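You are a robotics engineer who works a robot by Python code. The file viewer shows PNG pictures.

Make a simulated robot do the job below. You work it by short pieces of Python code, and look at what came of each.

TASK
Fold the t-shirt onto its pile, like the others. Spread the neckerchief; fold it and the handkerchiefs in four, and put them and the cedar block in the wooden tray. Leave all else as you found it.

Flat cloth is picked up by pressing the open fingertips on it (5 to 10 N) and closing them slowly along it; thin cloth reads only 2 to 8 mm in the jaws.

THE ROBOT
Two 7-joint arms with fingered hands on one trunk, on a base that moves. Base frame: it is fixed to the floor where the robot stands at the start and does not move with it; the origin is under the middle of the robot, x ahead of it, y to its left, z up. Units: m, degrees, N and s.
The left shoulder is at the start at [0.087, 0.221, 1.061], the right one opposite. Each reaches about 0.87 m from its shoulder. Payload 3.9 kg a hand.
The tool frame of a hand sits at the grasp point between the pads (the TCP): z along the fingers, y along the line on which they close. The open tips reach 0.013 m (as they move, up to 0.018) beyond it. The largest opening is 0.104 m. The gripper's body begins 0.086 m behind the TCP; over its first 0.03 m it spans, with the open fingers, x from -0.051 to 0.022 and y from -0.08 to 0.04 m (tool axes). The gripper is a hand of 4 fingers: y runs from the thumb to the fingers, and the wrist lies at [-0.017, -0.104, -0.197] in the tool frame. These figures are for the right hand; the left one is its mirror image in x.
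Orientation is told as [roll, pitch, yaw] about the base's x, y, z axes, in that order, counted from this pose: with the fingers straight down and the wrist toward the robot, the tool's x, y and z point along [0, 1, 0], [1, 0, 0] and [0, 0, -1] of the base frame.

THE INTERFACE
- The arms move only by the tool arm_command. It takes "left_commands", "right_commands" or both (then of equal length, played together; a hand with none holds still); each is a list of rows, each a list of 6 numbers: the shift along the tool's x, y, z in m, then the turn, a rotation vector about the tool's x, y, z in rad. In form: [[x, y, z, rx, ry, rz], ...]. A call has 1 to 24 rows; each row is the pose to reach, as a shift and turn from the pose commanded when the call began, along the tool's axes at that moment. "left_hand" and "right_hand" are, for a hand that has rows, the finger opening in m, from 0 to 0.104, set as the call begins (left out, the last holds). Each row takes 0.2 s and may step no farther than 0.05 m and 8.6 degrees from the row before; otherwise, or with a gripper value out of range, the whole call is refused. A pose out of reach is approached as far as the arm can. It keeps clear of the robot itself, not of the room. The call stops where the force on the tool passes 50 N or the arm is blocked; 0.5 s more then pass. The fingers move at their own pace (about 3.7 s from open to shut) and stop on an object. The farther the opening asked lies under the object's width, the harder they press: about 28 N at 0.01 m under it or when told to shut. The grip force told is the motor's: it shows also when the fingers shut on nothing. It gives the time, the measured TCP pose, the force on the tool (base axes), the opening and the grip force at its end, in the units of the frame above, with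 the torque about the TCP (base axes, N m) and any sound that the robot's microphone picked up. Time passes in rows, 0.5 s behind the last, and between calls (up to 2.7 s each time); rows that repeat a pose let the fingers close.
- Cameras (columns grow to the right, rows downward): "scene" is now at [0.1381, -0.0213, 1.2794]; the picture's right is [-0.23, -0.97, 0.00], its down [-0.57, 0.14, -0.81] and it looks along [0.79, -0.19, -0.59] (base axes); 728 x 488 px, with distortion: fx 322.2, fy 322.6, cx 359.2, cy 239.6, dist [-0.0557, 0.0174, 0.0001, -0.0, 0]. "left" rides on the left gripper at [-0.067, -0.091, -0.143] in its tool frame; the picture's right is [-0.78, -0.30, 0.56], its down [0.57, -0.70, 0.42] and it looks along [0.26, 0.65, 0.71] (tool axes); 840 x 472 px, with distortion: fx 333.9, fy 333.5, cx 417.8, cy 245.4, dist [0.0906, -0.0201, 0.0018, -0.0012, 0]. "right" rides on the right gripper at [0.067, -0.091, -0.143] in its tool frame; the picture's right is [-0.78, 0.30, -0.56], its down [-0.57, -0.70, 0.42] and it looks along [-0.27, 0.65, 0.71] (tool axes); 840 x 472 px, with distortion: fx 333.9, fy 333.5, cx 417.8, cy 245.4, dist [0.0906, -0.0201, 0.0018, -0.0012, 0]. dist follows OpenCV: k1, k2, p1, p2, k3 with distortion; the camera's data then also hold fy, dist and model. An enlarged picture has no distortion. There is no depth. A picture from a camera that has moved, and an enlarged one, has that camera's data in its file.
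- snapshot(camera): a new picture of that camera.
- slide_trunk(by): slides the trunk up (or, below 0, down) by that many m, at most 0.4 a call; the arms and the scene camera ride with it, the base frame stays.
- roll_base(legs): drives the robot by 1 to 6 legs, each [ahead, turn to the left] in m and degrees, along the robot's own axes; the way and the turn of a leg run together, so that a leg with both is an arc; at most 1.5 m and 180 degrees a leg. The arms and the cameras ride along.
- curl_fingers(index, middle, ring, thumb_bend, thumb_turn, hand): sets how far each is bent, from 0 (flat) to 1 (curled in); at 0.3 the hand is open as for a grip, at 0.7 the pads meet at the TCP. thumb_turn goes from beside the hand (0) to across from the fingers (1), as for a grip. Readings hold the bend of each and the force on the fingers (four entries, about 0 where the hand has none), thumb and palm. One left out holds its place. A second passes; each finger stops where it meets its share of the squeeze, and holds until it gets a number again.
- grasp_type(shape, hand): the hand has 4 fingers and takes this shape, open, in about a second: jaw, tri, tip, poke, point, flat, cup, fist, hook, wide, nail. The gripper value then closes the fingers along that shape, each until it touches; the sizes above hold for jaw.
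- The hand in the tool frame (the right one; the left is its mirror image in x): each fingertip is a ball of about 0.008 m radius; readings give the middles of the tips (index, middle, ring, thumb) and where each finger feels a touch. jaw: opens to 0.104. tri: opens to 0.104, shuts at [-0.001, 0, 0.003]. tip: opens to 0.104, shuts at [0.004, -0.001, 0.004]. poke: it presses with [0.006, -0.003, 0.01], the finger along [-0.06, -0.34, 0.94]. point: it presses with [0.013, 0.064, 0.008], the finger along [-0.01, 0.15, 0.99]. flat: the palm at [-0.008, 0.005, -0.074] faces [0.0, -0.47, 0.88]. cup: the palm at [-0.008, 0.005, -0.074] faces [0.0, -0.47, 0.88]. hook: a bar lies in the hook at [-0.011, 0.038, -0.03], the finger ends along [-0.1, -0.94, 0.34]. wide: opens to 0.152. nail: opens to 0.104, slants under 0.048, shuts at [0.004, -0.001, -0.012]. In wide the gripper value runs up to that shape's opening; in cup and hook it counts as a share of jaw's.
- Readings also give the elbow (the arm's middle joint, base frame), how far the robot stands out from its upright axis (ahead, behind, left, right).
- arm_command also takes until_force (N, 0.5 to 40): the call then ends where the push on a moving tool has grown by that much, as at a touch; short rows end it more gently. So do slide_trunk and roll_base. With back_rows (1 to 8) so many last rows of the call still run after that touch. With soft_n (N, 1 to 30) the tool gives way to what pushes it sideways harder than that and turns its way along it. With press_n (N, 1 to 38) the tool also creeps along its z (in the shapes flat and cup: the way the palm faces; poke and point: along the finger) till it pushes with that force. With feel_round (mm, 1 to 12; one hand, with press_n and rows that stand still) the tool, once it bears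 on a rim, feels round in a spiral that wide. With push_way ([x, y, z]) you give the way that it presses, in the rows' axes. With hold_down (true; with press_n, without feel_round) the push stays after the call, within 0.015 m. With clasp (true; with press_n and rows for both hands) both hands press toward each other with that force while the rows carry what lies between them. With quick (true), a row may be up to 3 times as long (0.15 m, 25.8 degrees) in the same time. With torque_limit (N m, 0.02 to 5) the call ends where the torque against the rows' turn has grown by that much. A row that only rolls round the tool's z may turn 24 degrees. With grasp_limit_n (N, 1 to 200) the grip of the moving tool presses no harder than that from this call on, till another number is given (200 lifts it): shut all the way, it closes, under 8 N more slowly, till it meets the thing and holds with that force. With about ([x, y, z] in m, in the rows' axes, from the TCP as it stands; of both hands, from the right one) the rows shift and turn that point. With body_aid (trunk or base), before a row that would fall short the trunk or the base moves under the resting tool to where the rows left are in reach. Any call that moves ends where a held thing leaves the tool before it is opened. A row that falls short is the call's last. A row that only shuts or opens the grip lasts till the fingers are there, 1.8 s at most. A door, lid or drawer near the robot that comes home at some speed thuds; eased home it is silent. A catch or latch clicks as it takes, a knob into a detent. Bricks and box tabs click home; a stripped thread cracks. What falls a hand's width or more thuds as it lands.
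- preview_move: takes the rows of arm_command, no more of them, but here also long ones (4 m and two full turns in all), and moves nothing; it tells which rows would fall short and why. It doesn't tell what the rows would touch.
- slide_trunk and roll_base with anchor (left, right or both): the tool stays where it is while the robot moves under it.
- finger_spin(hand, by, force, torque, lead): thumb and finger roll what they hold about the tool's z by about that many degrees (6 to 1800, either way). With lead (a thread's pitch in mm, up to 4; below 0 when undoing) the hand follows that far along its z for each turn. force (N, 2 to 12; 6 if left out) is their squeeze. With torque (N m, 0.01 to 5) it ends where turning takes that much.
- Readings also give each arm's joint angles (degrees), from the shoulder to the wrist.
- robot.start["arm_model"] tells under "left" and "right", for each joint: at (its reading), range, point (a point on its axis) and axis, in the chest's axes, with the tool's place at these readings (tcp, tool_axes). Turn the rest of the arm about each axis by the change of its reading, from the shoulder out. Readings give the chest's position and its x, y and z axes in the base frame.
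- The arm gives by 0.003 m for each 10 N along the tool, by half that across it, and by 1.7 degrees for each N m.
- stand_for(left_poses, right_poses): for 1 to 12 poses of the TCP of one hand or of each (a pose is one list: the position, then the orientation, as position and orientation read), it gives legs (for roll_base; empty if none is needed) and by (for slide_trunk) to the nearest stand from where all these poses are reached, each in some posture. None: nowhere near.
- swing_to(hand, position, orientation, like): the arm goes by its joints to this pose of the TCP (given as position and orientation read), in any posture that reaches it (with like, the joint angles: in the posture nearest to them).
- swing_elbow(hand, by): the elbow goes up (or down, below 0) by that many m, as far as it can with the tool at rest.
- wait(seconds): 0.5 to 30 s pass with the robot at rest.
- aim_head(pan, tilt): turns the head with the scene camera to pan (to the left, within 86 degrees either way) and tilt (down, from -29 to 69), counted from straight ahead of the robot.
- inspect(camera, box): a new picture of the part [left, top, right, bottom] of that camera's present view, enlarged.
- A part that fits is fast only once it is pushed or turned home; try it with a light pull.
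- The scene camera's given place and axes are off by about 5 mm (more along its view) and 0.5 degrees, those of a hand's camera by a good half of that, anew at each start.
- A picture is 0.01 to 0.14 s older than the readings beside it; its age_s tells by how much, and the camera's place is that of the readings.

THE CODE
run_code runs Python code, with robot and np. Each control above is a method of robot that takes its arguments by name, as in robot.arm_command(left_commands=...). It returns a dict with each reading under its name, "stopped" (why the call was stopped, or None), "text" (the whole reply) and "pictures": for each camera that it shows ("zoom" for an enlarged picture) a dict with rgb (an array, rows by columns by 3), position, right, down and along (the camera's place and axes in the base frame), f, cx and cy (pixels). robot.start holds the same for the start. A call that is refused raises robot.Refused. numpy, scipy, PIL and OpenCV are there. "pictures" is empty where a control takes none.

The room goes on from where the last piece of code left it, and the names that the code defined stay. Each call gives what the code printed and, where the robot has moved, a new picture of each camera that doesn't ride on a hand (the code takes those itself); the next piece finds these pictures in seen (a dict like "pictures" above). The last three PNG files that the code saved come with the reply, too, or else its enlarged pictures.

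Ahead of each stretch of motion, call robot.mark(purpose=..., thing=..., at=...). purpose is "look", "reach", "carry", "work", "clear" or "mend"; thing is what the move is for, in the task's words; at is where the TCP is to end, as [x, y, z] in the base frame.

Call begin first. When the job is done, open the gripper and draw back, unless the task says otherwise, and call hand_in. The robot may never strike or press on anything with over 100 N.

Request:
begin()

```text
The code runs in /workdir/runs/start0.
clock: 0.0
left_position: [0.5908, 0.1254, 0.9277]
left_orientation: [0.0, 0.3, -0.2]
left_wrist_force: [0.0, 0.0, 0.0]
left_ft_torque: [0.0, 0.0, 0.0]
left_opening: 0.1037
left_grasp_force: 0.0
left_shape: jaw
left_bend: [0.3, 0.3, 0.3, 0.3, 0.98]
left_finger forces: [0.0, 0.0, 0.0, 0.0, 0.1, 0.0]
left_fingertips: [[-0.0113, 0.0594, 0.0029], [0.0109, 0.0604, 0.0036], [0.0353, 0.06, -0.0003], [-0.0001, -0.0601, 0.0005]]
left_joint angles: [53.9, 52.9, -40.5, 118.9, 47.4, -93.2, 61.7]
left_elbow: [0.2989, 0.404, 0.985]
right_position: [0.5025, -0.351, 1.0337]
right_orientation: [-0.3, 0.2, -0.4]
right_wrist_force: [0.0, 0.0, 0.0]
right_ft_torque: [0.0, 0.0, 0.0]
right_opening: 0.1037
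right_grasp_force: 0.1
right_shape: jaw
right_bend: [0.3, 0.3, 0.3, 0.3, 0.98]
right_finger forces: [0.1, 0.0, 0.1, 0.1, 0.0, 0.1]
right_fingertips: [[0.0126, 0.0586, 0.0023], [-0.0103, 0.0597, 0.0045], [-0.0345, 0.0592, 0.0], [0.0003, -0.06, 0.0017]]
right_joint angles: [29.1, 121.9, -19.2, 105.7, -66.8, 57.5, -165.3]
right_elbow: [0.0731, -0.471, 1.205]
trunk travel left (down, up): [-0.506, 0.434]
robot x, y, heading: [0.0012, 0.003, 0.1]
stands out: [0.67, 0.24, 0.48, 0.54]
chest position: [0.0002, -0.0001, 1.0527]
chest axes: [[1.0, 0.0, -0.0002], [0.0, 1.0, 0.0001], [0.0002, -0.0001, 1.0]]
head pan, tilt: [-13.6, 35.8]
at 0 s; pictures: scene
```

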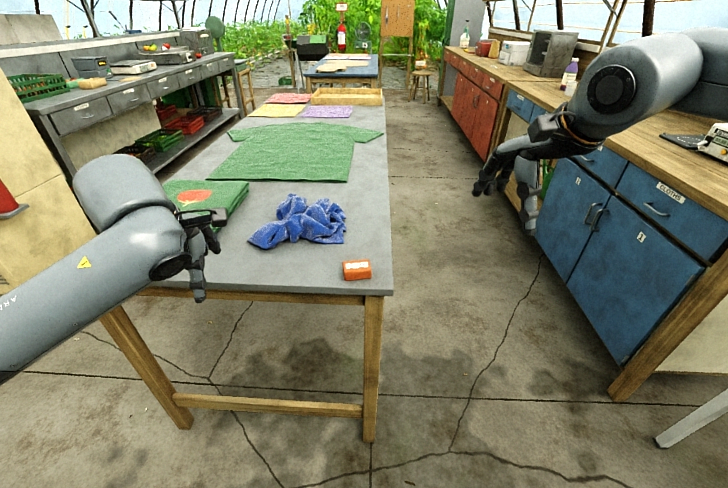

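```python
import numpy as np, cv2
from PIL import Image
print(robot.start.keys())
for k,v in robot.start.items():
    if k not in('pictures','text'): print(k, v)
p=robot.start['pictures']['scene']
print({k:v for k,v in p.items() if k!='rgb'})
r=robot.inspect(camera='scene',box=[150,70,420,250])
r=robot.inspect(camera='scene',box=[130,160,410,310])
r=robot.inspect(camera='scene',box=[240,70,400,150])
```

```text
dict_keys(['stopped', 'text', 'clock', 'left_position', 'left_orientation', 'left_wrist_force', 'left_ft_torque', 'left_opening', 'left_grasp_force', 'left_shape', 'left_bend', 'left_finger forces', 'left_fingertips', 'left_joint angles', 'left_elbow', 'right_position', 'right_orientation', 'right_wrist_force', 'right_ft_torque', 'right_opening', 'right_grasp_force', 'right_shape', 'right_bend', 'right_finger forces', 'right_fingertips', 'right_joint angles', 'right_elbow', 'trunk travel left (down, up)', 'robot x, y, heading', 'stands out', 'chest position', 'chest axes', 'head pan, tilt', 'pictures', 'arm_model'])
stopped None
clock 0.0
left_position [0.5908, 0.1254, 0.9277]
left_orientation [0.0, 0.3, -0.2]
left_wrist_force [0.0, 0.0, 0.0]
left_ft_torque [0.0, 0.0, 0.0]
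left_opening 0.1037
left_grasp_force 0.0
left_shape jaw
left_bend [0.3, 0.3, 0.3, 0.3, 0.98]
left_finger forces [0.0, 0.0, 0.0, 0.0, 0.1, 0.0]
left_fingertips [[-0.0113, 0.0594, 0.0029], [0.0109, 0.0604, 0.0036], [0.0353, 0.06, -0.0003], [-0.0001, -0.0601, 0.0005]]
left_joint angles [53.9, 52.9, -40.5, 118.9, 47.4, -93.2, 61.7]
left_elbow [0.2989, 0.404, 0.985]
right_position [0.5025, -0.351, 1.0337]
right_orientation [-0.3, 0.2, -0.4]
right_wrist_force [0.0, 0.0, 0.0]
right_ft_torque [0.0, 0.0, 0.0]
right_opening 0.1037
right_grasp_force 0.1
right_shape jaw
right_bend [0.3, 0.3, 0.3, 0.3, 0.98]
right_finger forces [0.1, 0.0, 0.1, 0.1, 0.0, 0.1]
right_fingertips [[0.0126, 0.0586, 0.0023], [-0.0103, 0.0597, 0.0045], [-0.0345, 0.0592, 0.0], [0.0003, -0.06, 0.0017]]
right_joint angles [29.1, 121.9, -19.2, 105.7, -66.8, 57.5, -165.3]
right_elbow [0.0731, -0.471, 1.205]
trunk travel left (down, up) [-0.506, 0.434]
robot x, y, heading [0.0012, 0.003, 0.1]
stands out [0.67, 0.24, 0.48, 0.54]
chest position [0.0002, -0.0001, 1.0527]
chest axes [[1.0, 0.0, -0.0002], [0.0, 1.0, 0.0001], [0.0002, -0.0001, 1.0]]
head pan, tilt [-13.6, 35.8]
arm_model {'left': {'at': [53.9, 52.89, -40.5, 118.87, 47.41, -93.21, 61.69], 'range': [[-66.0, 170.0], [-23.0, 147.0], [-147.0, 147.0], [2.0, 144.0], [-164.0, 164.0], [-115.0, 115.0], [-172.0, 172.0]], 'point': [[0.0698, 0.1536, 0.0001], [0.0864, 0.2206, 0.0081], [0.1434, 0.2813, -0.0166], [0.2987, 0.4043, -0.0677], [0.3641, 0.3176, -0.0361], [0.4873, 0.1428, 0.0723], [0.5202, 0.1427, 0.0282]], 'axis': [[0.0, -0.9554, -0.2955], [0.589, -0.2387, 0.772], [-0.6562, -0.6988, 0.2846], [-0.0239, -0.3577, -0.9335], [-0.3436, 0.8798, -0.3283], [-0.7073, -0.4725, -0.5259], [-0.5976, 0.0022, 0.8018]], 'slides': [False, False, False, False, False, False, False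], 'tcp': [0.5906, 0.1256, -0.1248], 'tool_axes': [[0.003, 1.0, -0.0005], [1.0, -0.003, -0.0053], [-0.0053, -0.0005, -1.0]]}, 'right': {'at': [29.14, 121.89, -19.15, 105.68, -66.82, 57.47, -165.32], 'range': [[-66.0, 170.0], [-23.0, 147.0], [-147.0, 147.0], [2.0, 144.0], [-164.0, 164.0], [-115.0, 115.0], [-172.0, 172.0]], 'point': [[0.0698, -0.1535, 0.0001], [0.0798, -0.2222, 0.0026], [0.0691, -0.2967, 0.0458], [0.0732, -0.4712, 0.1524], [0.1841, -0.4734, 0.1746], [0.3983, -0.3658, 0.1782], [0.4313, -0.3663, 0.1342]], 'axis': [[0.0, -0.9553, 0.2956], [-0.8734, -0.1439, -0.4653], [-0.1237, -0.8585, 0.4977], [-0.1585, 0.5122, 0.8441], [0.9766, 0.2075, 0.0575], [-0.1963, 0.9678, -0.1578], [0.5997, -0.0088, -0.8002]], 'slides': [False, False, False, False, False, False, False], 'tcp': [0.5024, -0.3508, -0.0187], 'tool_axes': [[0.0067, 1.0, -0.006], [1.0, -0.0067, -0.0026], [-0.0027, -0.006, -1.0]]}}
{'position': array([ 0.1381, -0.0213,  1.2794]), 'right': array([-0.2344, -0.9721,  0.    ]), 'down': array([-0.5693,  0.1373, -0.8106]), 'along': array([ 0.788 , -0.19  , -0.5856]), 'f': 322.2, 'cx': 359.2, 'cy': 239.6, 'fy': 322.6, 'dist': array([-0.0557,  0.0174,  0.0001, -0.    ,  0.    ]), 'model': 'radial', 'age_s': 0.091}
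at 0 s; pictures: 002_zoom.png, 003_zoom.png, 004_zoom.png
```

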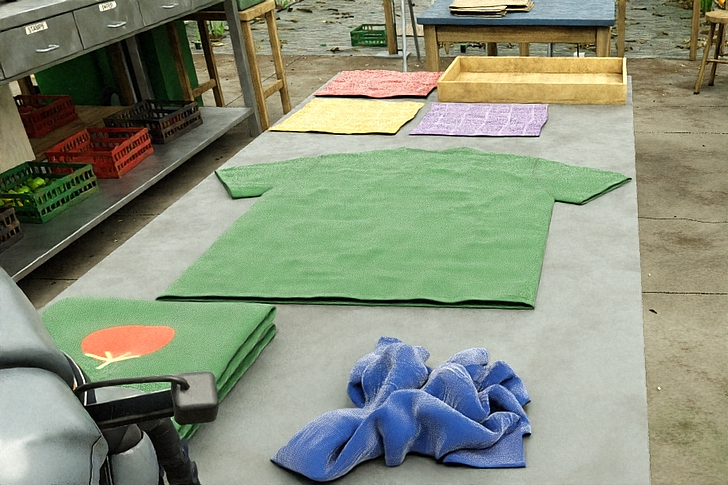

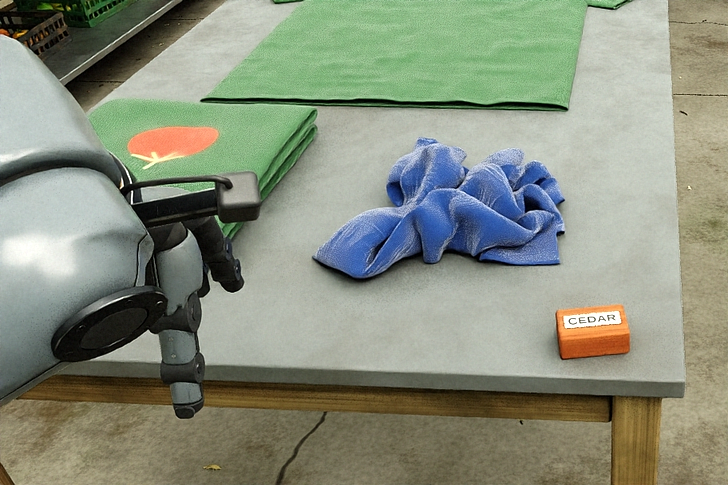

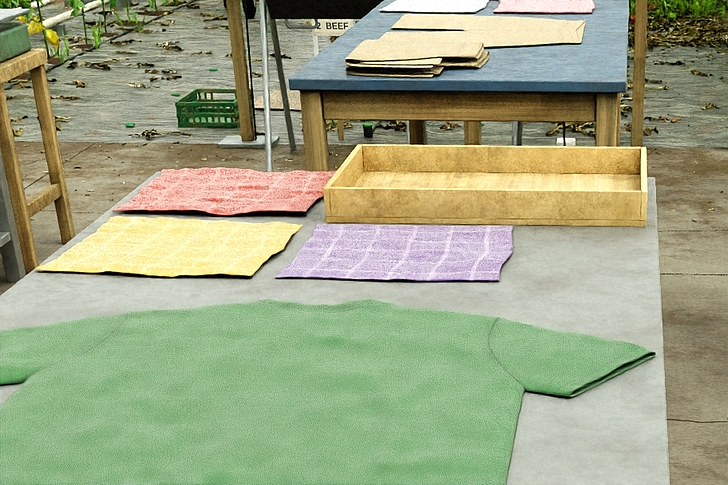

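```python
L=robot.snapshot(camera='left')['pictures']['left']
R=robot.snapshot(camera='right')['pictures']['right']
S=robot.snapshot(camera='scene')['pictures']['scene']
Image.fromarray(L['rgb']).save('L.png');Image.fromarray(R['rgb']).save('R.png')
Image.fromarray(S['rgb']).resize((1456,976),Image.LANCZOS).save('S.png')
for p in (L,R): print({k:v for k,v in p.items() if k!='rgb'})
```

```text
{'position': array([0.5007, 0.0576, 1.072 ]), 'right': array([-0.3015, -0.7765, -0.5534]), 'down': array([-0.7031,  0.5732, -0.4211]), 'along': array([ 0.6441,  0.262 , -0.7186]), 'f': 333.9, 'cx': 417.8, 'cy': 245.4, 'fy': 333.5, 'dist': array([ 0.0906, -0.0201,  0.0018, -0.0012,  0.    ]), 'model': 'radial', 'age_s': 0.108}
{'position': array([ 0.4124, -0.2836,  1.1757]), 'right': array([ 0.294 , -0.7733,  0.5618]), 'down': array([-0.7064, -0.5717, -0.4173]), 'along': array([ 0.6439, -0.2741, -0.7143]), 'f': 333.9, 'cx': 417.8, 'cy': 245.4, 'fy': 333.5, 'dist': array([ 0.0906, -0.0201,  0.0018, -0.0012,  0.    ]), 'model': 'radial', 'age_s': 0.098}
at 0 s; pictures: L.png, R.png, S.png
```

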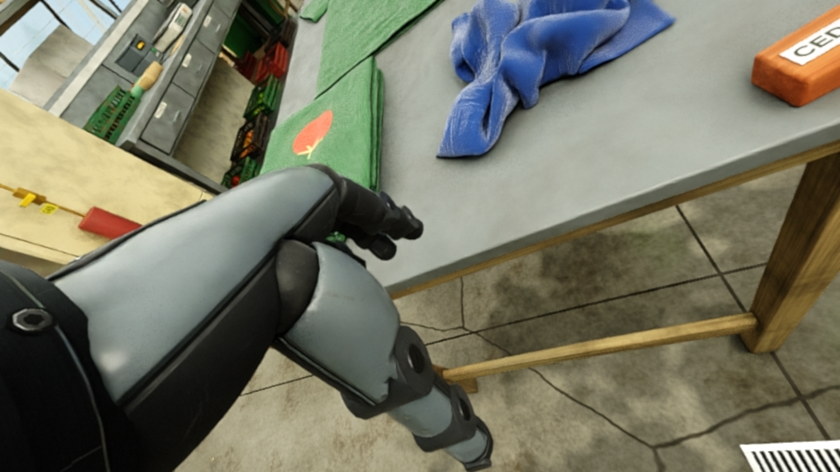

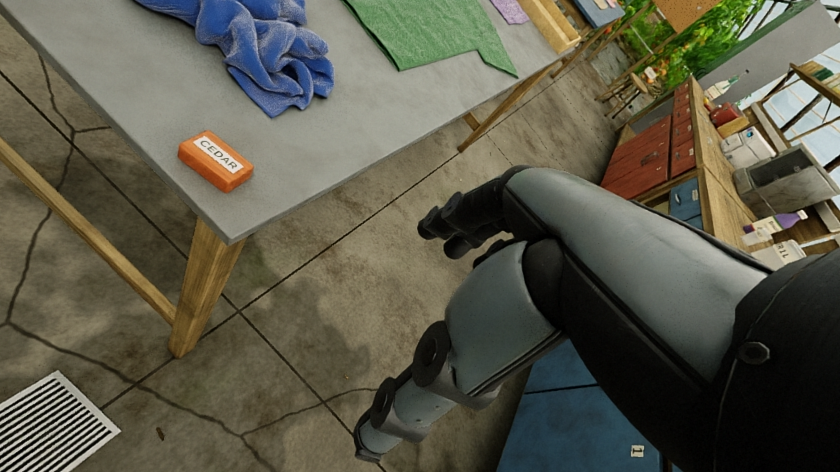

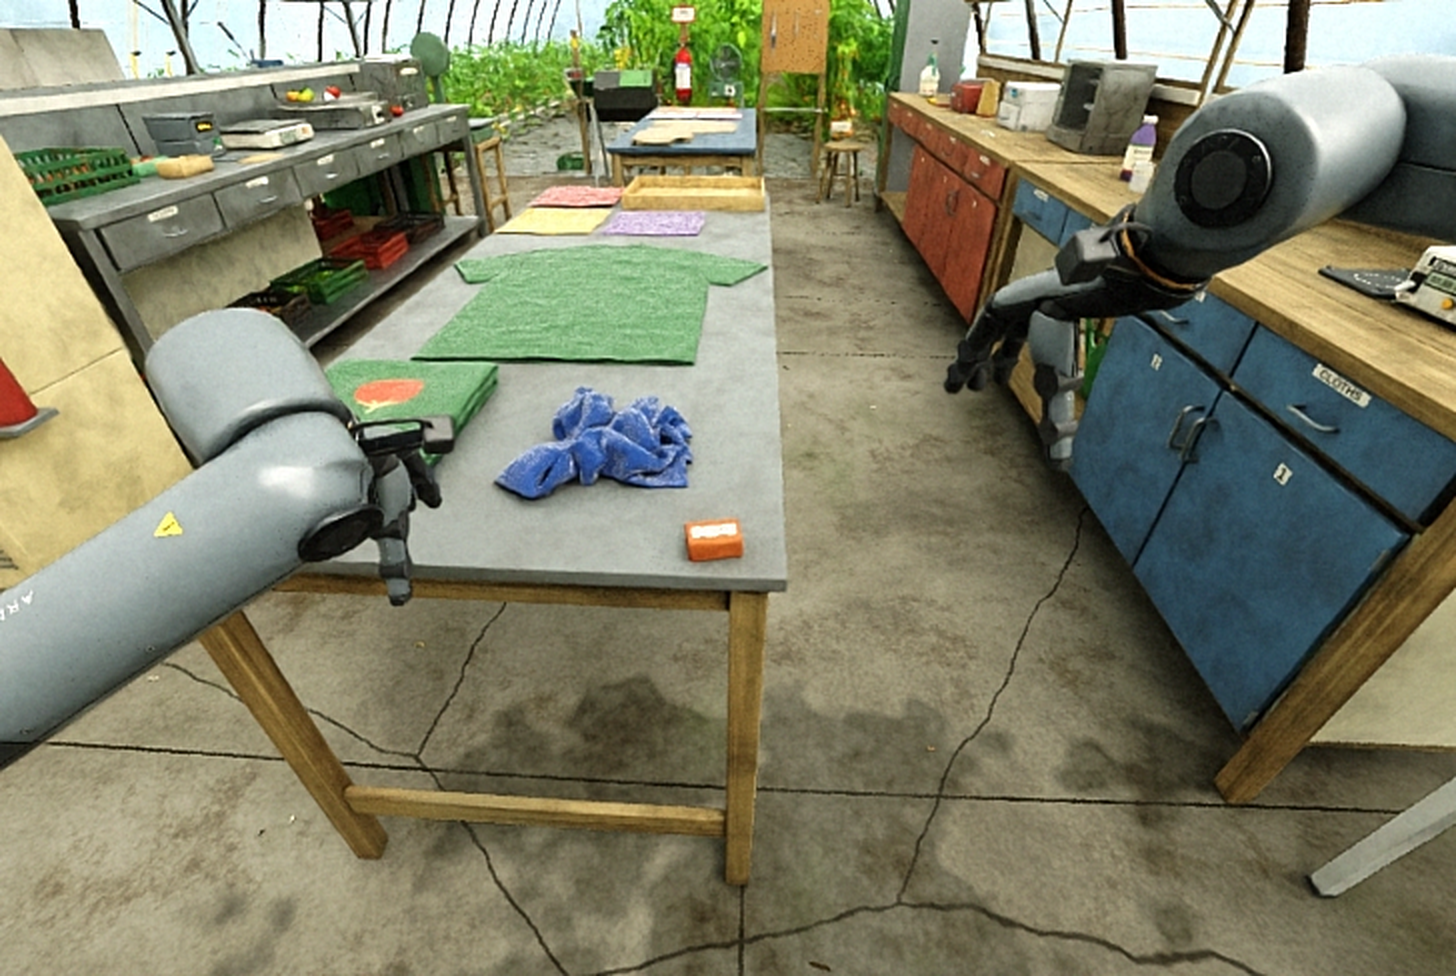

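```python
from scipy.spatial.transform import Rotation as Rot
def Kd(p):
    K=np.array([[p['f'],0,p['cx']],[0,p.get('fy',p['f']),p['cy']],[0,0,1.]])
    d=np.array(p['dist'],float) if p.get('dist') is not None else np.zeros(5)
    return K,d
def Rm(p): return np.array([p['right'],p['down'],p['along']],float)
def ray(p,u,v):
    K,d=Kd(p)
    x=cv2.undistortPointsIter(np.array([[[u,v]]],float),K,d,None,None,(3,100,1e-10))[0,0]
    w=Rm(p).T@np.array([x[0],x[1],1.]); return np.array(p['position'],float),w/np.linalg.norm(w)
def onz(p,u,v,z):
    o,w=ray(p,u,v); return o+w*(z-o[2])/w[2]
def proj(p,P):
    P=np.asarray(P,float).reshape(-1,3)
    c=(P-np.array(p['position']))@Rm(p).T
    K,d=Kd(p)
    x=c[:,0]/c[:,2];y=c[:,1]/c[:,2];r2=x*x+y*y
    f=1+d[0]*r2+d[1]*r2*r2+d[4]*r2**3
    xd=x*f+2*d[2]*x*y+d[3]*(r2+2*x*x); yd=y*f+d[2]*(r2+2*y*y)+2*d[3]*x*y
    uv=np.stack([K[0,0]*xd+K[0,2],K[1,1]*yd+K[1,2]],1)
    uv[(c[:,2]<0.01)|(r2>3.2)]=-1e4
    return uv
def tri(obs):
    A=np.zeros((3,3));b=np.zeros(3);rs=[]
    for p,u,v in obs:
        o,w=ray(p,u,v);M=np.eye(3)-np.outer(w,w);A+=M;b+=M@o;rs.append((o,M))
    X=np.linalg.solve(A,b)
    return X.round(4),[round(float(np.linalg.norm(M@(X-o))),4) for o,M in rs]
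print(tri([(S,393,290),(R,229,238)]))
print(tri([(S,248,241.5),(L,437,156)]))
print(tri([(S,344.5,243.5),(L,675,20),(R,273,118)]))
print(tri([(S,347.5,182),(R,399,70)]))
print(tri([(S,383.5,133),(R,519,77)]))
print(tri([(S,369,441),(R,178,356)]))
```

```text
(array([ 0.6141, -0.2157,  0.7719]), [0.0039, 0.0039])
(array([0.7767, 0.0837, 0.8498]), [0.0062, 0.0062])
(array([ 0.7844, -0.1509,  0.7955]), [0.0123, 0.007, 0.0062])
(array([ 1.1995, -0.2334,  0.757 ]), [0.0017, 0.0017])
(array([ 1.8894, -0.5861,  0.7049]), [0.0023, 0.0023])
(array([ 0.6479, -0.1961, -0.09  ]), [0.0138, 0.0138])
at 0 s; pictures: none, as the robot has not moved
```

```python
Z1=robot.inspect(camera='scene',box=[290,220,410,300])['pictures']['zoom']
Z2=robot.inspect(camera='right',box=[130,80,400,250])['pictures']['zoom']
Z3=robot.inspect(camera='left',box=[590,0,840,160])['pictures']['zoom']
for p in (Z1,Z2,Z3): print({k:v for k,v in p.items() if k!='rgb'},p['rgb'].shape)
```

```text
{'position': array([ 0.1381, -0.0213,  1.2794]), 'right': array([-0.2344, -0.9721,  0.    ]), 'down': array([-0.5693,  0.1373, -0.8106]), 'along': array([ 0.788 , -0.19  , -0.5856]), 'f': 1946.2, 'cx': 419.9, 'cy': 118.8, 'age_s': 0.091} (485, 728, 3)
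{'position': array([ 0.4124, -0.2836,  1.1757]), 'right': array([ 0.294 , -0.7733,  0.5618]), 'down': array([-0.7064, -0.5717, -0.4173]), 'along': array([ 0.6439, -0.2741, -0.7143]), 'f': 947.3, 'cx': 831.6, 'cy': 461.4, 'age_s': 0.098} (475, 840, 3)
{'position': array([0.5007, 0.0576, 1.072 ]), 'right': array([-0.3015, -0.7765, -0.5534]), 'down': array([-0.7031,  0.5732, -0.4211]), 'along': array([ 0.6441,  0.262 , -0.7186]), 'f': 1026.6, 'cx': -431.4, 'cy': 719.2, 'age_s': 0.108} (475, 840, 3)
at 0 s; pictures: 008_zoom.png, 009_zoom.png, 010_zoom.png
```

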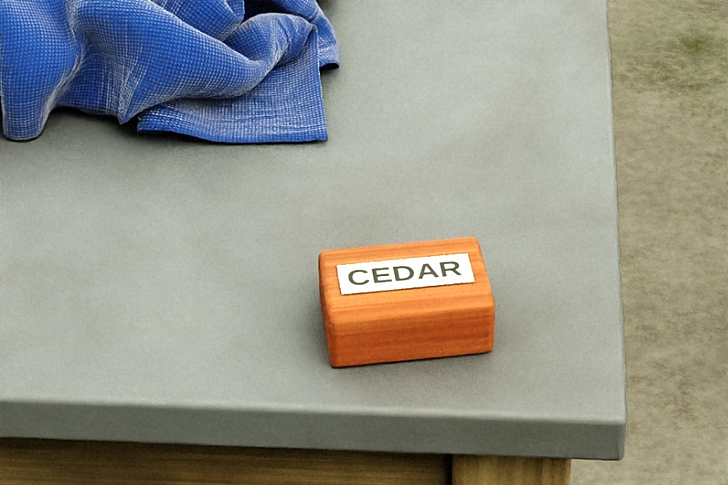

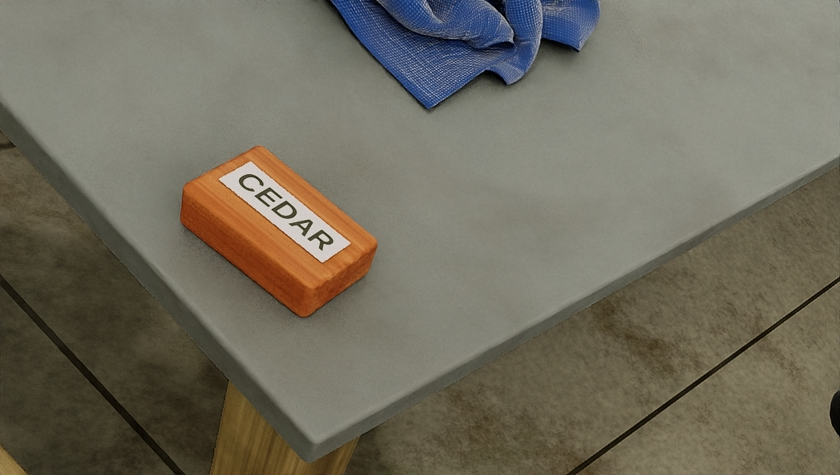

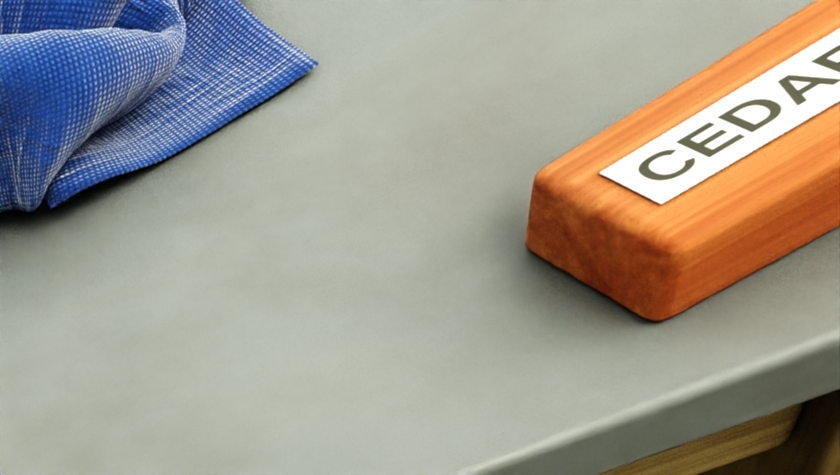

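```python
for nm,o in dict(tl=[(Z1,336,265),(Z2,251,161),(Z3,599,172)],bl=[(Z1,341,294),(Z2,218,180),(Z3,661,204)],br=[(Z1,474,282),(Z2,322,262)],tr=[(Z1,467,253),(Z2,351,243)],
  cloth=[(Z1,327,139),(Z2,429,109),(Z3,318,65)],corner=[(Z1,624,424),(Z2,313,446)]).items():
    print(nm,tri(o))
    if len(o)==3: print('   ',tri(o[1:]),tri(o[:2]),tri([o[0],o[2]]))
```

```text
tl (array([ 0.6735, -0.1312,  0.8216]), [0.0122, 0.0068, 0.0071])
    (array([ 0.6727, -0.1386,  0.8227]), [0.0015, 0.0015]) (array([ 0.6977, -0.1252,  0.7965]), [0.0034, 0.0034]) (array([ 0.6516, -0.1164,  0.8447]), [0.0041, 0.0041])
bl (array([ 0.6571, -0.1296,  0.8216]), [0.0121, 0.0068, 0.007])
    (array([ 0.6563, -0.137 ,  0.8225]), [0.0014, 0.0014]) (array([ 0.6795, -0.1237,  0.7972]), [0.0037, 0.0037]) (array([ 0.6374, -0.1154,  0.8438]), [0.0043, 0.0043])
br (array([ 0.6752, -0.1742,  0.7967]), [0.0037, 0.0037])
tr (array([ 0.6929, -0.1761,  0.796 ]), [0.0038, 0.0038])
cloth (array([ 0.7821, -0.15  ,  0.7974]), [0.0132, 0.0069, 0.0073])
    (array([ 0.7811, -0.1574,  0.7984]), [0.0007, 0.0007]) (array([ 0.8173, -0.1446,  0.7669]), [0.0034, 0.0034]) (array([ 0.7455, -0.1308,  0.8282]), [0.0031, 0.0031])
corner (array([ 0.6147, -0.2169,  0.7697]), [0.0051, 0.0051])
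at 0 s; pictures: none, as the robot has not moved
```

```python
def topview(p,z,x0,x1,y0,y1,s=600,grid=0.1,fn=None,pts=None):
    # picture: up = +x, left = +y
    H=int((x1-x0)*s);W=int((y1-y0)*s)
    jj,ii=np.meshgrid(np.arange(W),np.arange(H))
    P=np.stack([x1-ii/s,y1-jj/s,np.full(ii.shape,z)],-1).reshape(-1,3)
    uv=proj(p,P).reshape(H,W,2).astype(np.float32)
    im=cv2.remap(np.ascontiguousarray(p['rgb']),uv[...,0],uv[...,1],cv2.INTER_CUBIC)
    if grid:
        ov=im.copy()
        for x in np.arange(np.ceil(x0/grid)*grid,x1,grid):
            i=int(round((x1-x)*s));cv2.line(ov,(0,i),(W,i),(255,255,255),1)
        for y in np.arange(np.ceil(y0/grid)*grid,y1,grid):
            j=int(round((y1-y)*s));cv2.line(ov,(j,0),(j,H),(255,255,255),1)
        im=cv2.addWeighted(im,0.7,ov,0.3,0)
        for x in np.arange(np.ceil(x0/grid)*grid,x1,grid):
            i=int(round((x1-x)*s));cv2.putText(im,'%.2f'%x,(2,i-2),0,0.4,(255,255,0),1)
        for y in np.arange(np.ceil(y0/grid)*grid,y1,grid):
            j=int(round((y1-y)*s));cv2.putText(im,'%.2f'%y,(j+2,12),0,0.4,(255,255,0),1)
    if pts is not None:
        for q in pts: cv2.circle(im,(int((y1-q[1])*s),int((x1-q[0])*s)),4,(255,0,255),1)
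    if fn: Image.fromarray(im).save(fn)
    return im
ZA=robot.inspect(camera='scene',box=[100,60,480,315])['pictures']['zoom']
topview(ZA,0.78,0.5,2.8,-0.9,0.7,s=500,fn='top.png');
for nm,uv in dict(nr=(393,290),fr=(382.5,97),fl=(275,93),nl=(140,283)).items(): print(nm,onz(S,*uv,0.78))
print('floor', [onz(S,u/2,v/2,0).round(2) for u,v in [(738,883),(370,857),(1230,800),(1320,893),(975,335),(880,212)]])
```

```text
nr [ 0.61070288 -0.21102941  0.78      ]
fr [ 2.43037891 -0.74215964  0.78      ]
fl [ 2.76154659 -0.01080437  0.78      ]
nl [0.76331827 0.34131098 0.78      ]
floor [array([ 0.62, -0.17,  0.  ]), array([0.82, 0.5 , 0.  ]), array([ 0.52, -1.19,  0.  ]), array([ 0.34, -1.21,  0.  ]), array([ 2.75, -1.97,  0.  ]), array([ 5.18, -2.6 ,  0.  ])]
at 0 s; pictures: top.png
```

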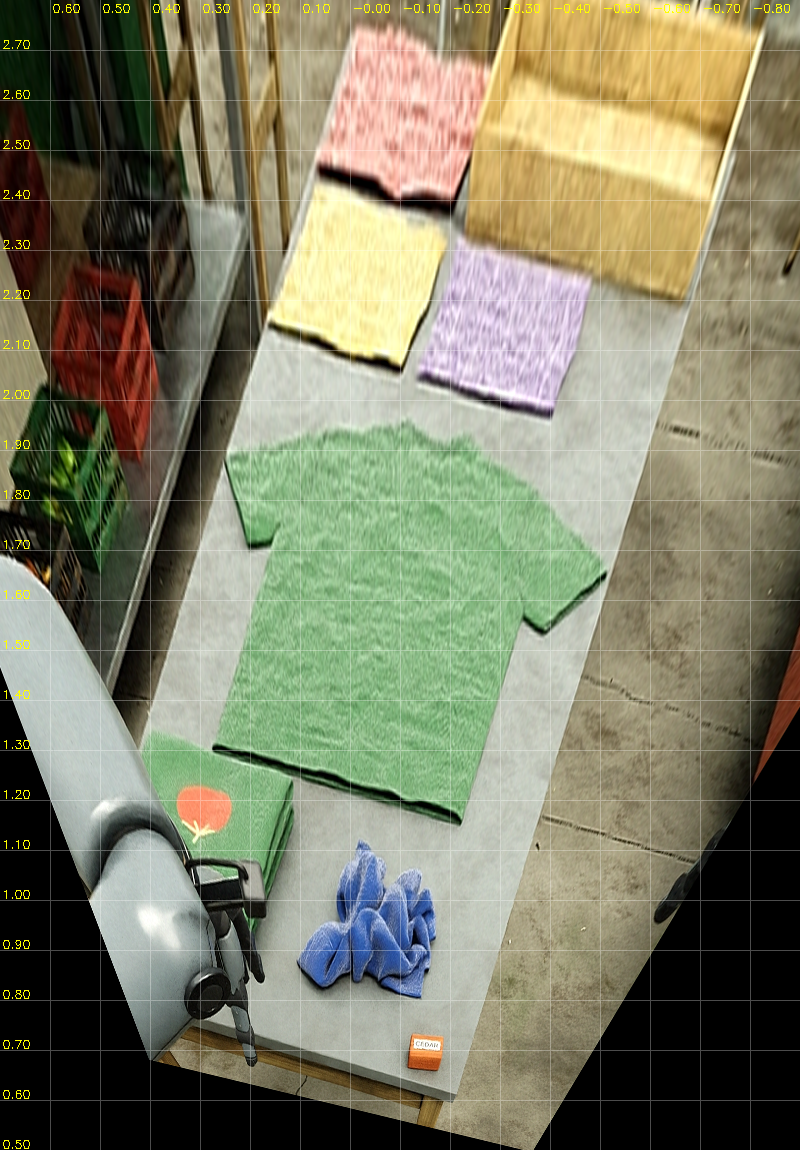

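```python
P1=robot.inspect(camera='scene',box=[145,165,265,245])['pictures']['zoom']
P2=robot.inspect(camera='left',box=[200,30,460,280])['pictures']['zoom']
P3=robot.inspect(camera='scene',box=[280,30,400,110])['pictures']['zoom']
```

```text
at 0 s; pictures: 012_zoom.png, 013_zoom.png, 014_zoom.png
```

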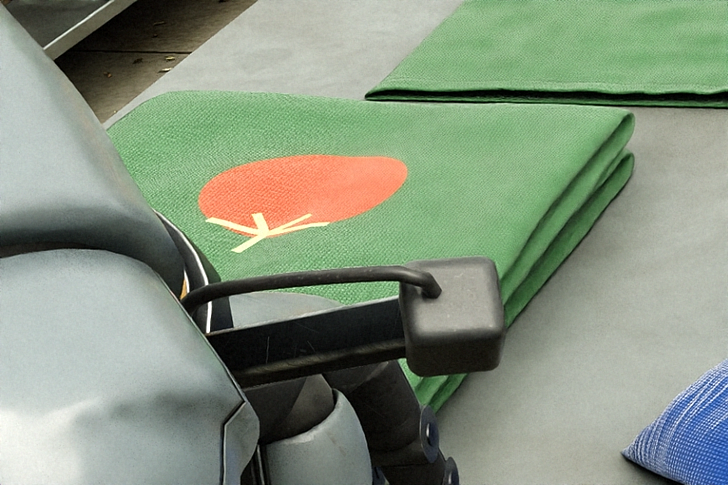

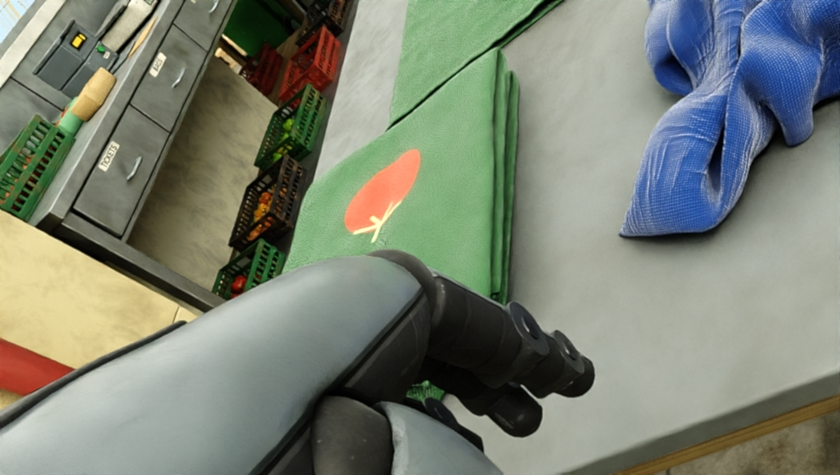

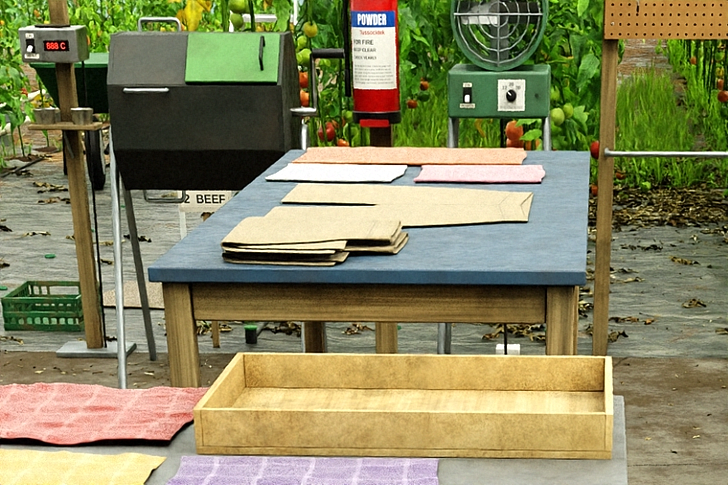

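```python
robot.mark(purpose='look',thing='aisles round the table',at=[0.59,0.125,0.93])
r=robot.aim_head(pan=25,tilt=62)
S2=robot.snapshot(camera='scene')['pictures']['scene']
print(r['text'])
print({k:v for k,v in S2.items() if k!='rgb'})
```

```text
clock: 1.4
left_position: [0.5908, 0.1253, 0.9277]
left_orientation: [0.0, 0.3, -0.2]
left_wrist_force: [-0.1, -0.2, -0.1]
left_ft_torque: [0.02, -0.02, 0.02]
left_opening: 0.1037
left_grasp_force: 0.0
left_shape: jaw
left_bend: [0.3, 0.3, 0.3, 0.3, 0.98]
left_finger forces: [0.0, 0.0, 0.1, 0.1, 0.0, 0.1]
left_fingertips: [[-0.0113, 0.0594, 0.0029], [0.0109, 0.0604, 0.0036], [0.0353, 0.06, -0.0003], [-0.0001, -0.0601, 0.0005]]
left_joint angles: [53.9, 52.9, -40.5, 118.9, 47.4, -93.2, 61.7]
left_elbow: [0.2989, 0.404, 0.985]
right_position: [0.5025, -0.351, 1.0337]
right_orientation: [-0.3, 0.2, -0.4]
right_wrist_force: [0.1, 0.0, 0.1]
right_ft_torque: [0.0, 0.02, 0.0]
right_opening: 0.1037
right_grasp_force: 0.0
right_shape: jaw
right_bend: [0.3, 0.3, 0.3, 0.3, 0.98]
right_finger forces: [0.0, 0.0, 0.1, 0.0, 0.0, 0.0]
right_fingertips: [[0.0126, 0.0586, 0.0023], [-0.0103, 0.0597, 0.0045], [-0.0345, 0.0592, 0.0], [0.0003, -0.06, 0.0017]]
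right_joint angles: [29.1, 121.9, -19.2, 105.7, -66.8, 57.5, -165.3]
right_elbow: [0.0731, -0.471, 1.205]
trunk travel left (down, up): [-0.506, 0.434]
robot x, y, heading: [0.0012, 0.003, 0.1]
stands out: [0.67, 0.24, 0.48, 0.54]
chest position: [0.0002, -0.0001, 1.0527]
chest axes: [[1.0, 0.0, -0.0001], [0.0, 1.0, 0.0001], [0.0001, -0.0001, 1.0]]
head pan, tilt: [24.9, 61.9]
{'position': array([0.1101, 0.0278, 1.2431]), 'right': array([ 4.217e-01, -9.067e-01, -1.000e-04]), 'down': array([-0.7999, -0.372 , -0.4709]), 'along': array([ 0.4269,  0.1987, -0.8822]), 'f': 322.2, 'cx': 359.2, 'cy': 239.6, 'fy': 322.6, 'dist': array([-0.0557,  0.0174,  0.0001, -0.    ,  0.    ]), 'model': 'radial', 'age_s': 0.102}
at 1 s; pictures: scene
```

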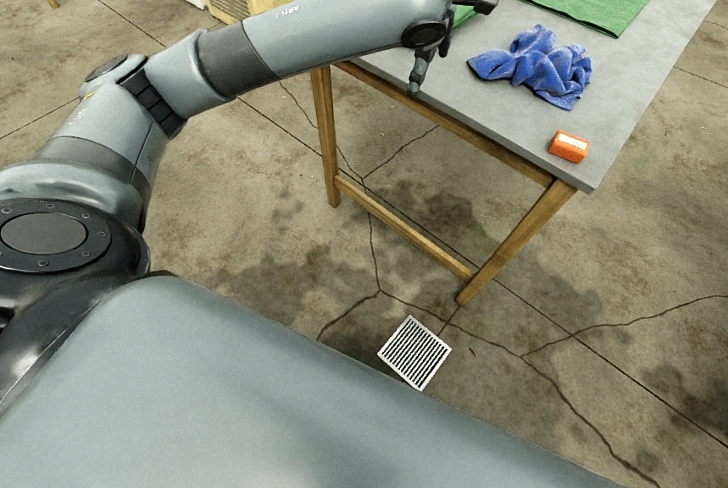

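```python
print([onz(S2,u,v,0).round(3) for u,v in [(190,280),(330,350),(420,392),(600,480),(461,303),(334,206)]])
print([onz(S2,u,v,0.3).round(3) for u,v in [(190,280),(330,350),(420,392),(600,480)]])
r=robot.aim_head(pan=25,tilt=25)
S3=robot.snapshot(camera='scene')['pictures']['scene']
Image.fromarray(S3['rgb']).resize((1456,976),Image.LANCZOS).save('S.png')
```

```text
[array([0.243, 0.866, 0.   ]), array([0.244, 0.21 , 0.   ]), array([ 0.25 , -0.144,  0.   ]), array([ 0.243, -0.767,  0.   ]), array([ 0.623, -0.181,  0.   ]), array([0.822, 0.488, 0.   ])]
[array([0.211, 0.663, 0.3  ]), array([0.212, 0.166, 0.3  ]), array([ 0.216, -0.102,  0.3  ]), array([ 0.211, -0.575,  0.3  ])]
at 3 s; pictures: scene, S.png
```

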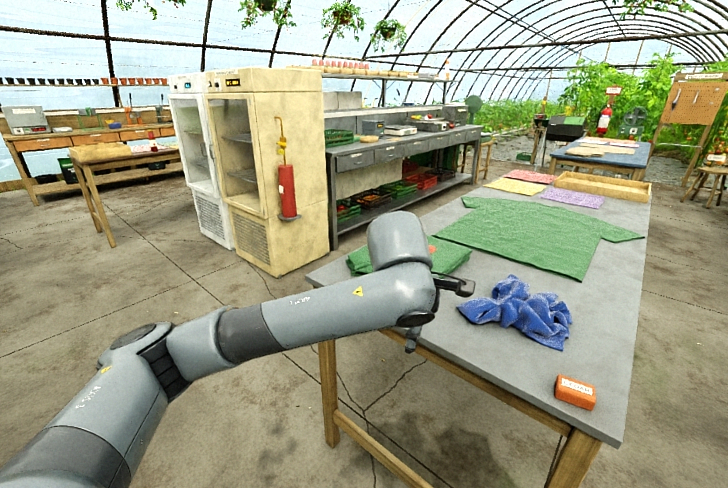

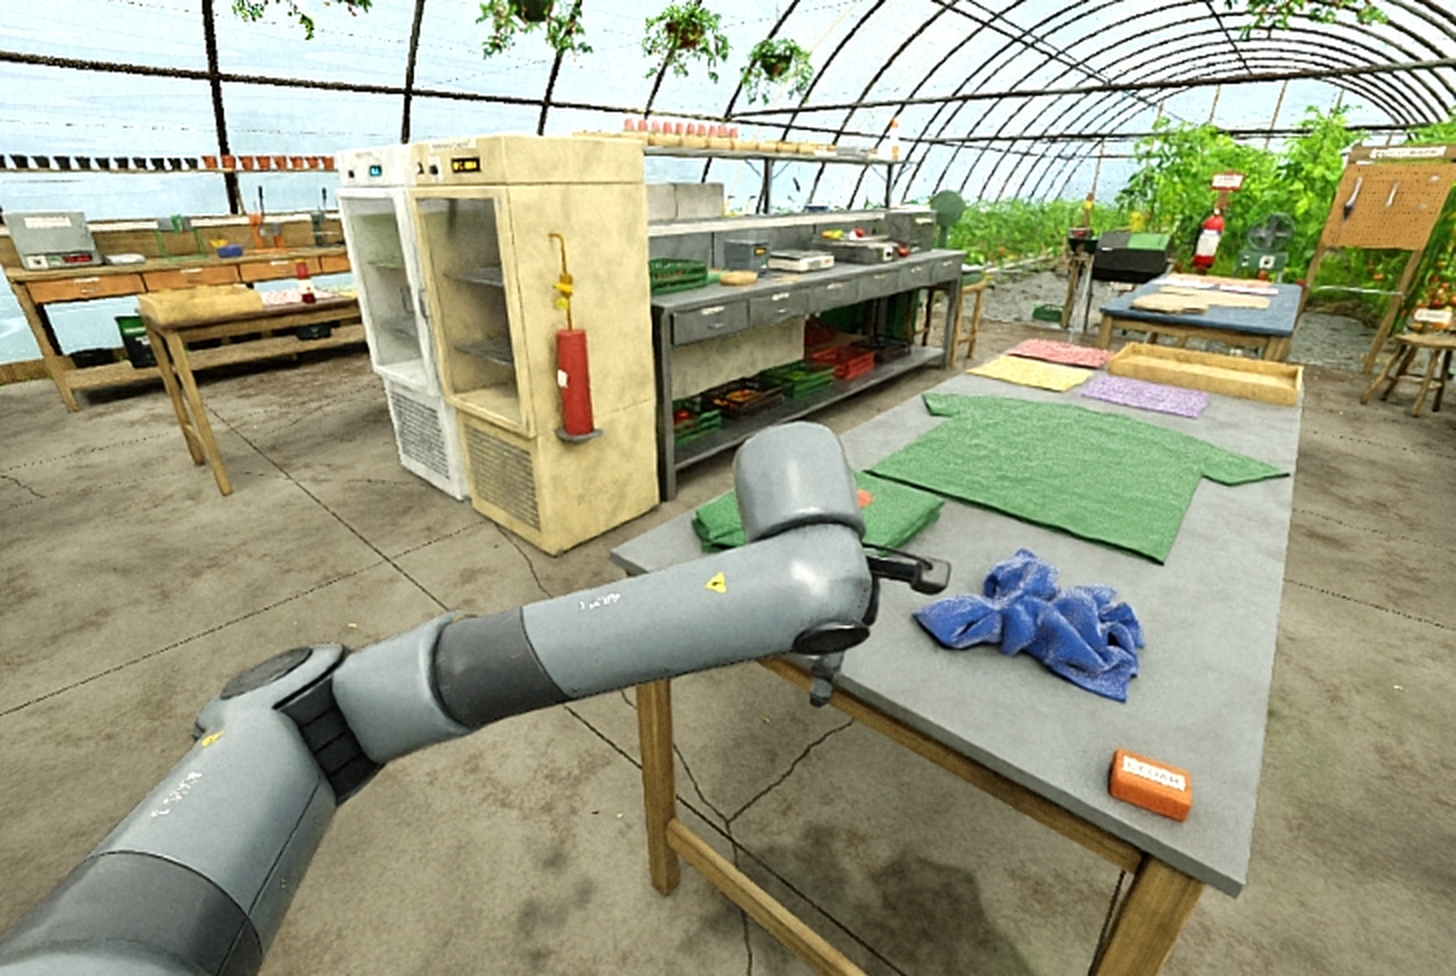

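```python
ZT=0.785
c_nr=onz(S3,1244/2,886/2,ZT);c_nl=onz(S3,611/2,550/2,ZT);c_r2=onz(S3,1302/2,420/2,ZT);c_l2=onz(S3,955/2,376/2,ZT)
print(c_nr,c_nl,c_r2,c_l2,np.linalg.norm(c_nr-c_nl))
for a,b in((c_nr,c_r2),(c_nl,c_l2),(c_nr,c_nl)): print(np.degrees(np.arctan2(*(b-a)[[1,0]])))
TH=np.radians(-16.2);O=np.array([0.606,-0.213,0])
def toT(P):
    P=np.asarray(P,float)-O;c,s=np.cos(TH),np.sin(TH)
    return np.stack([c*P[...,0]+s*P[...,1],-s*P[...,0]+c*P[...,1],P[...,2]],-1)
def toB(Q):
    Q=np.asarray(Q,float);c,s=np.cos(TH),np.sin(TH)
    return np.stack([c*Q[...,0]-s*Q[...,1],s*Q[...,0]+c*Q[...,1],Q[...,2]],-1)+O
for nm,uv in dict(fridge1=(553,555),fridge2=(660,505),bench1=(672,500),bench2=(950,380),stool=(1420,415),bluelegr=(1275,400)).items(): print(nm,toT(onz(S3,uv[0]/2,uv[1]/2,0)).round(2))
for nm,uv in dict(cab1=(1230,800),white=(1320,893),cab2=(975,335),cab3=(880,212),cab=(1137,600)).items(): print(nm,toT(onz(S,uv[0]/2,uv[1]/2,0)).round(2))
print('robot',toT([0,0,0]))
def topT(p,z,u0,u1,v0,v1,s=600,grid=0.1,fn=None,pts=None,horiz=False):
    H=int((u1-u0)*s);W=int((v1-v0)*s)
    jj,ii=np.meshgrid(np.arange(W),np.arange(H))
    P=toB(np.stack([u1-ii/s,v1-jj/s,np.full(ii.shape,z)],-1).reshape(-1,3))
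    uv=proj(p,P).reshape(H,W,2).astype(np.float32)
    im=cv2.remap(np.ascontiguousarray(p['rgb']),uv[...,0],uv[...,1],cv2.INTER_CUBIC)
    if grid:
        ov=im.copy()
        us=np.arange(np.ceil(u0/grid-1e-6)*grid,u1,grid);vs=np.arange(np.ceil(v0/grid-1e-6)*grid,v1,grid)
        for x in us: i=int(round((u1-x)*s));cv2.line(ov,(0,i),(W,i),(255,255,255),1)
        for y in vs: j=int(round((v1-y)*s));cv2.line(ov,(j,0),(j,H),(255,255,255),1)
        im=cv2.addWeighted(im,0.75,ov,0.25,0)
        for x in us: i=int(round((u1-x)*s));cv2.putText(im,'u%.2f'%x,(2,i-2),0,0.4,(255,255,0),1)
        for y in vs: j=int(round((v1-y)*s));cv2.putText(im,'v%.2f'%y,(j+2,12),0,0.4,(255,255,0),1)
    if pts is not None:
        for q in pts: cv2.circle(im,(int((v1-q[1])*s),int((u1-q[0])*s)),4,(255,0,255),1)
    if fn: Image.fromarray(im).save(fn)
    return im
ZB=robot.inspect(camera='scene',box=[290,150,690,460])['pictures']['zoom']
topT(ZB,ZT,-0.1,2.2,-0.1,0.95,s=500,fn='top.png');
```

```text
[ 0.60426661 -0.21415789  0.785     ] [0.83354827 0.54542663 0.785     ] [ 2.05223119 -0.65025039  0.785     ] [2.07031003 0.18034476 0.785     ] 0.7934347615238804
-16.76105227039427
-16.446165729447767
73.20348587159873
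fridge1 [0.65 1.97 0.  ]
fridge2 [1.21 1.96 0.  ]
bench1 [1.28 1.96 0.  ]
bench2 [3.96 1.8  0.  ]
stool [ 5.28 -0.8   0.  ]
bluelegr [ 5.03 -0.06  0.  ]
cab1 [ 0.19 -0.97  0.  ]
white [ 0.02 -1.03  0.  ]
cab2 [ 2.55 -1.09  0.  ]
cab3 [ 5.05 -1.01  0.  ]
cab [ 0.75 -1.04  0.  ]
robot [-0.64136308  0.03547394  0.        ]
at 3 s; pictures: top.png
```

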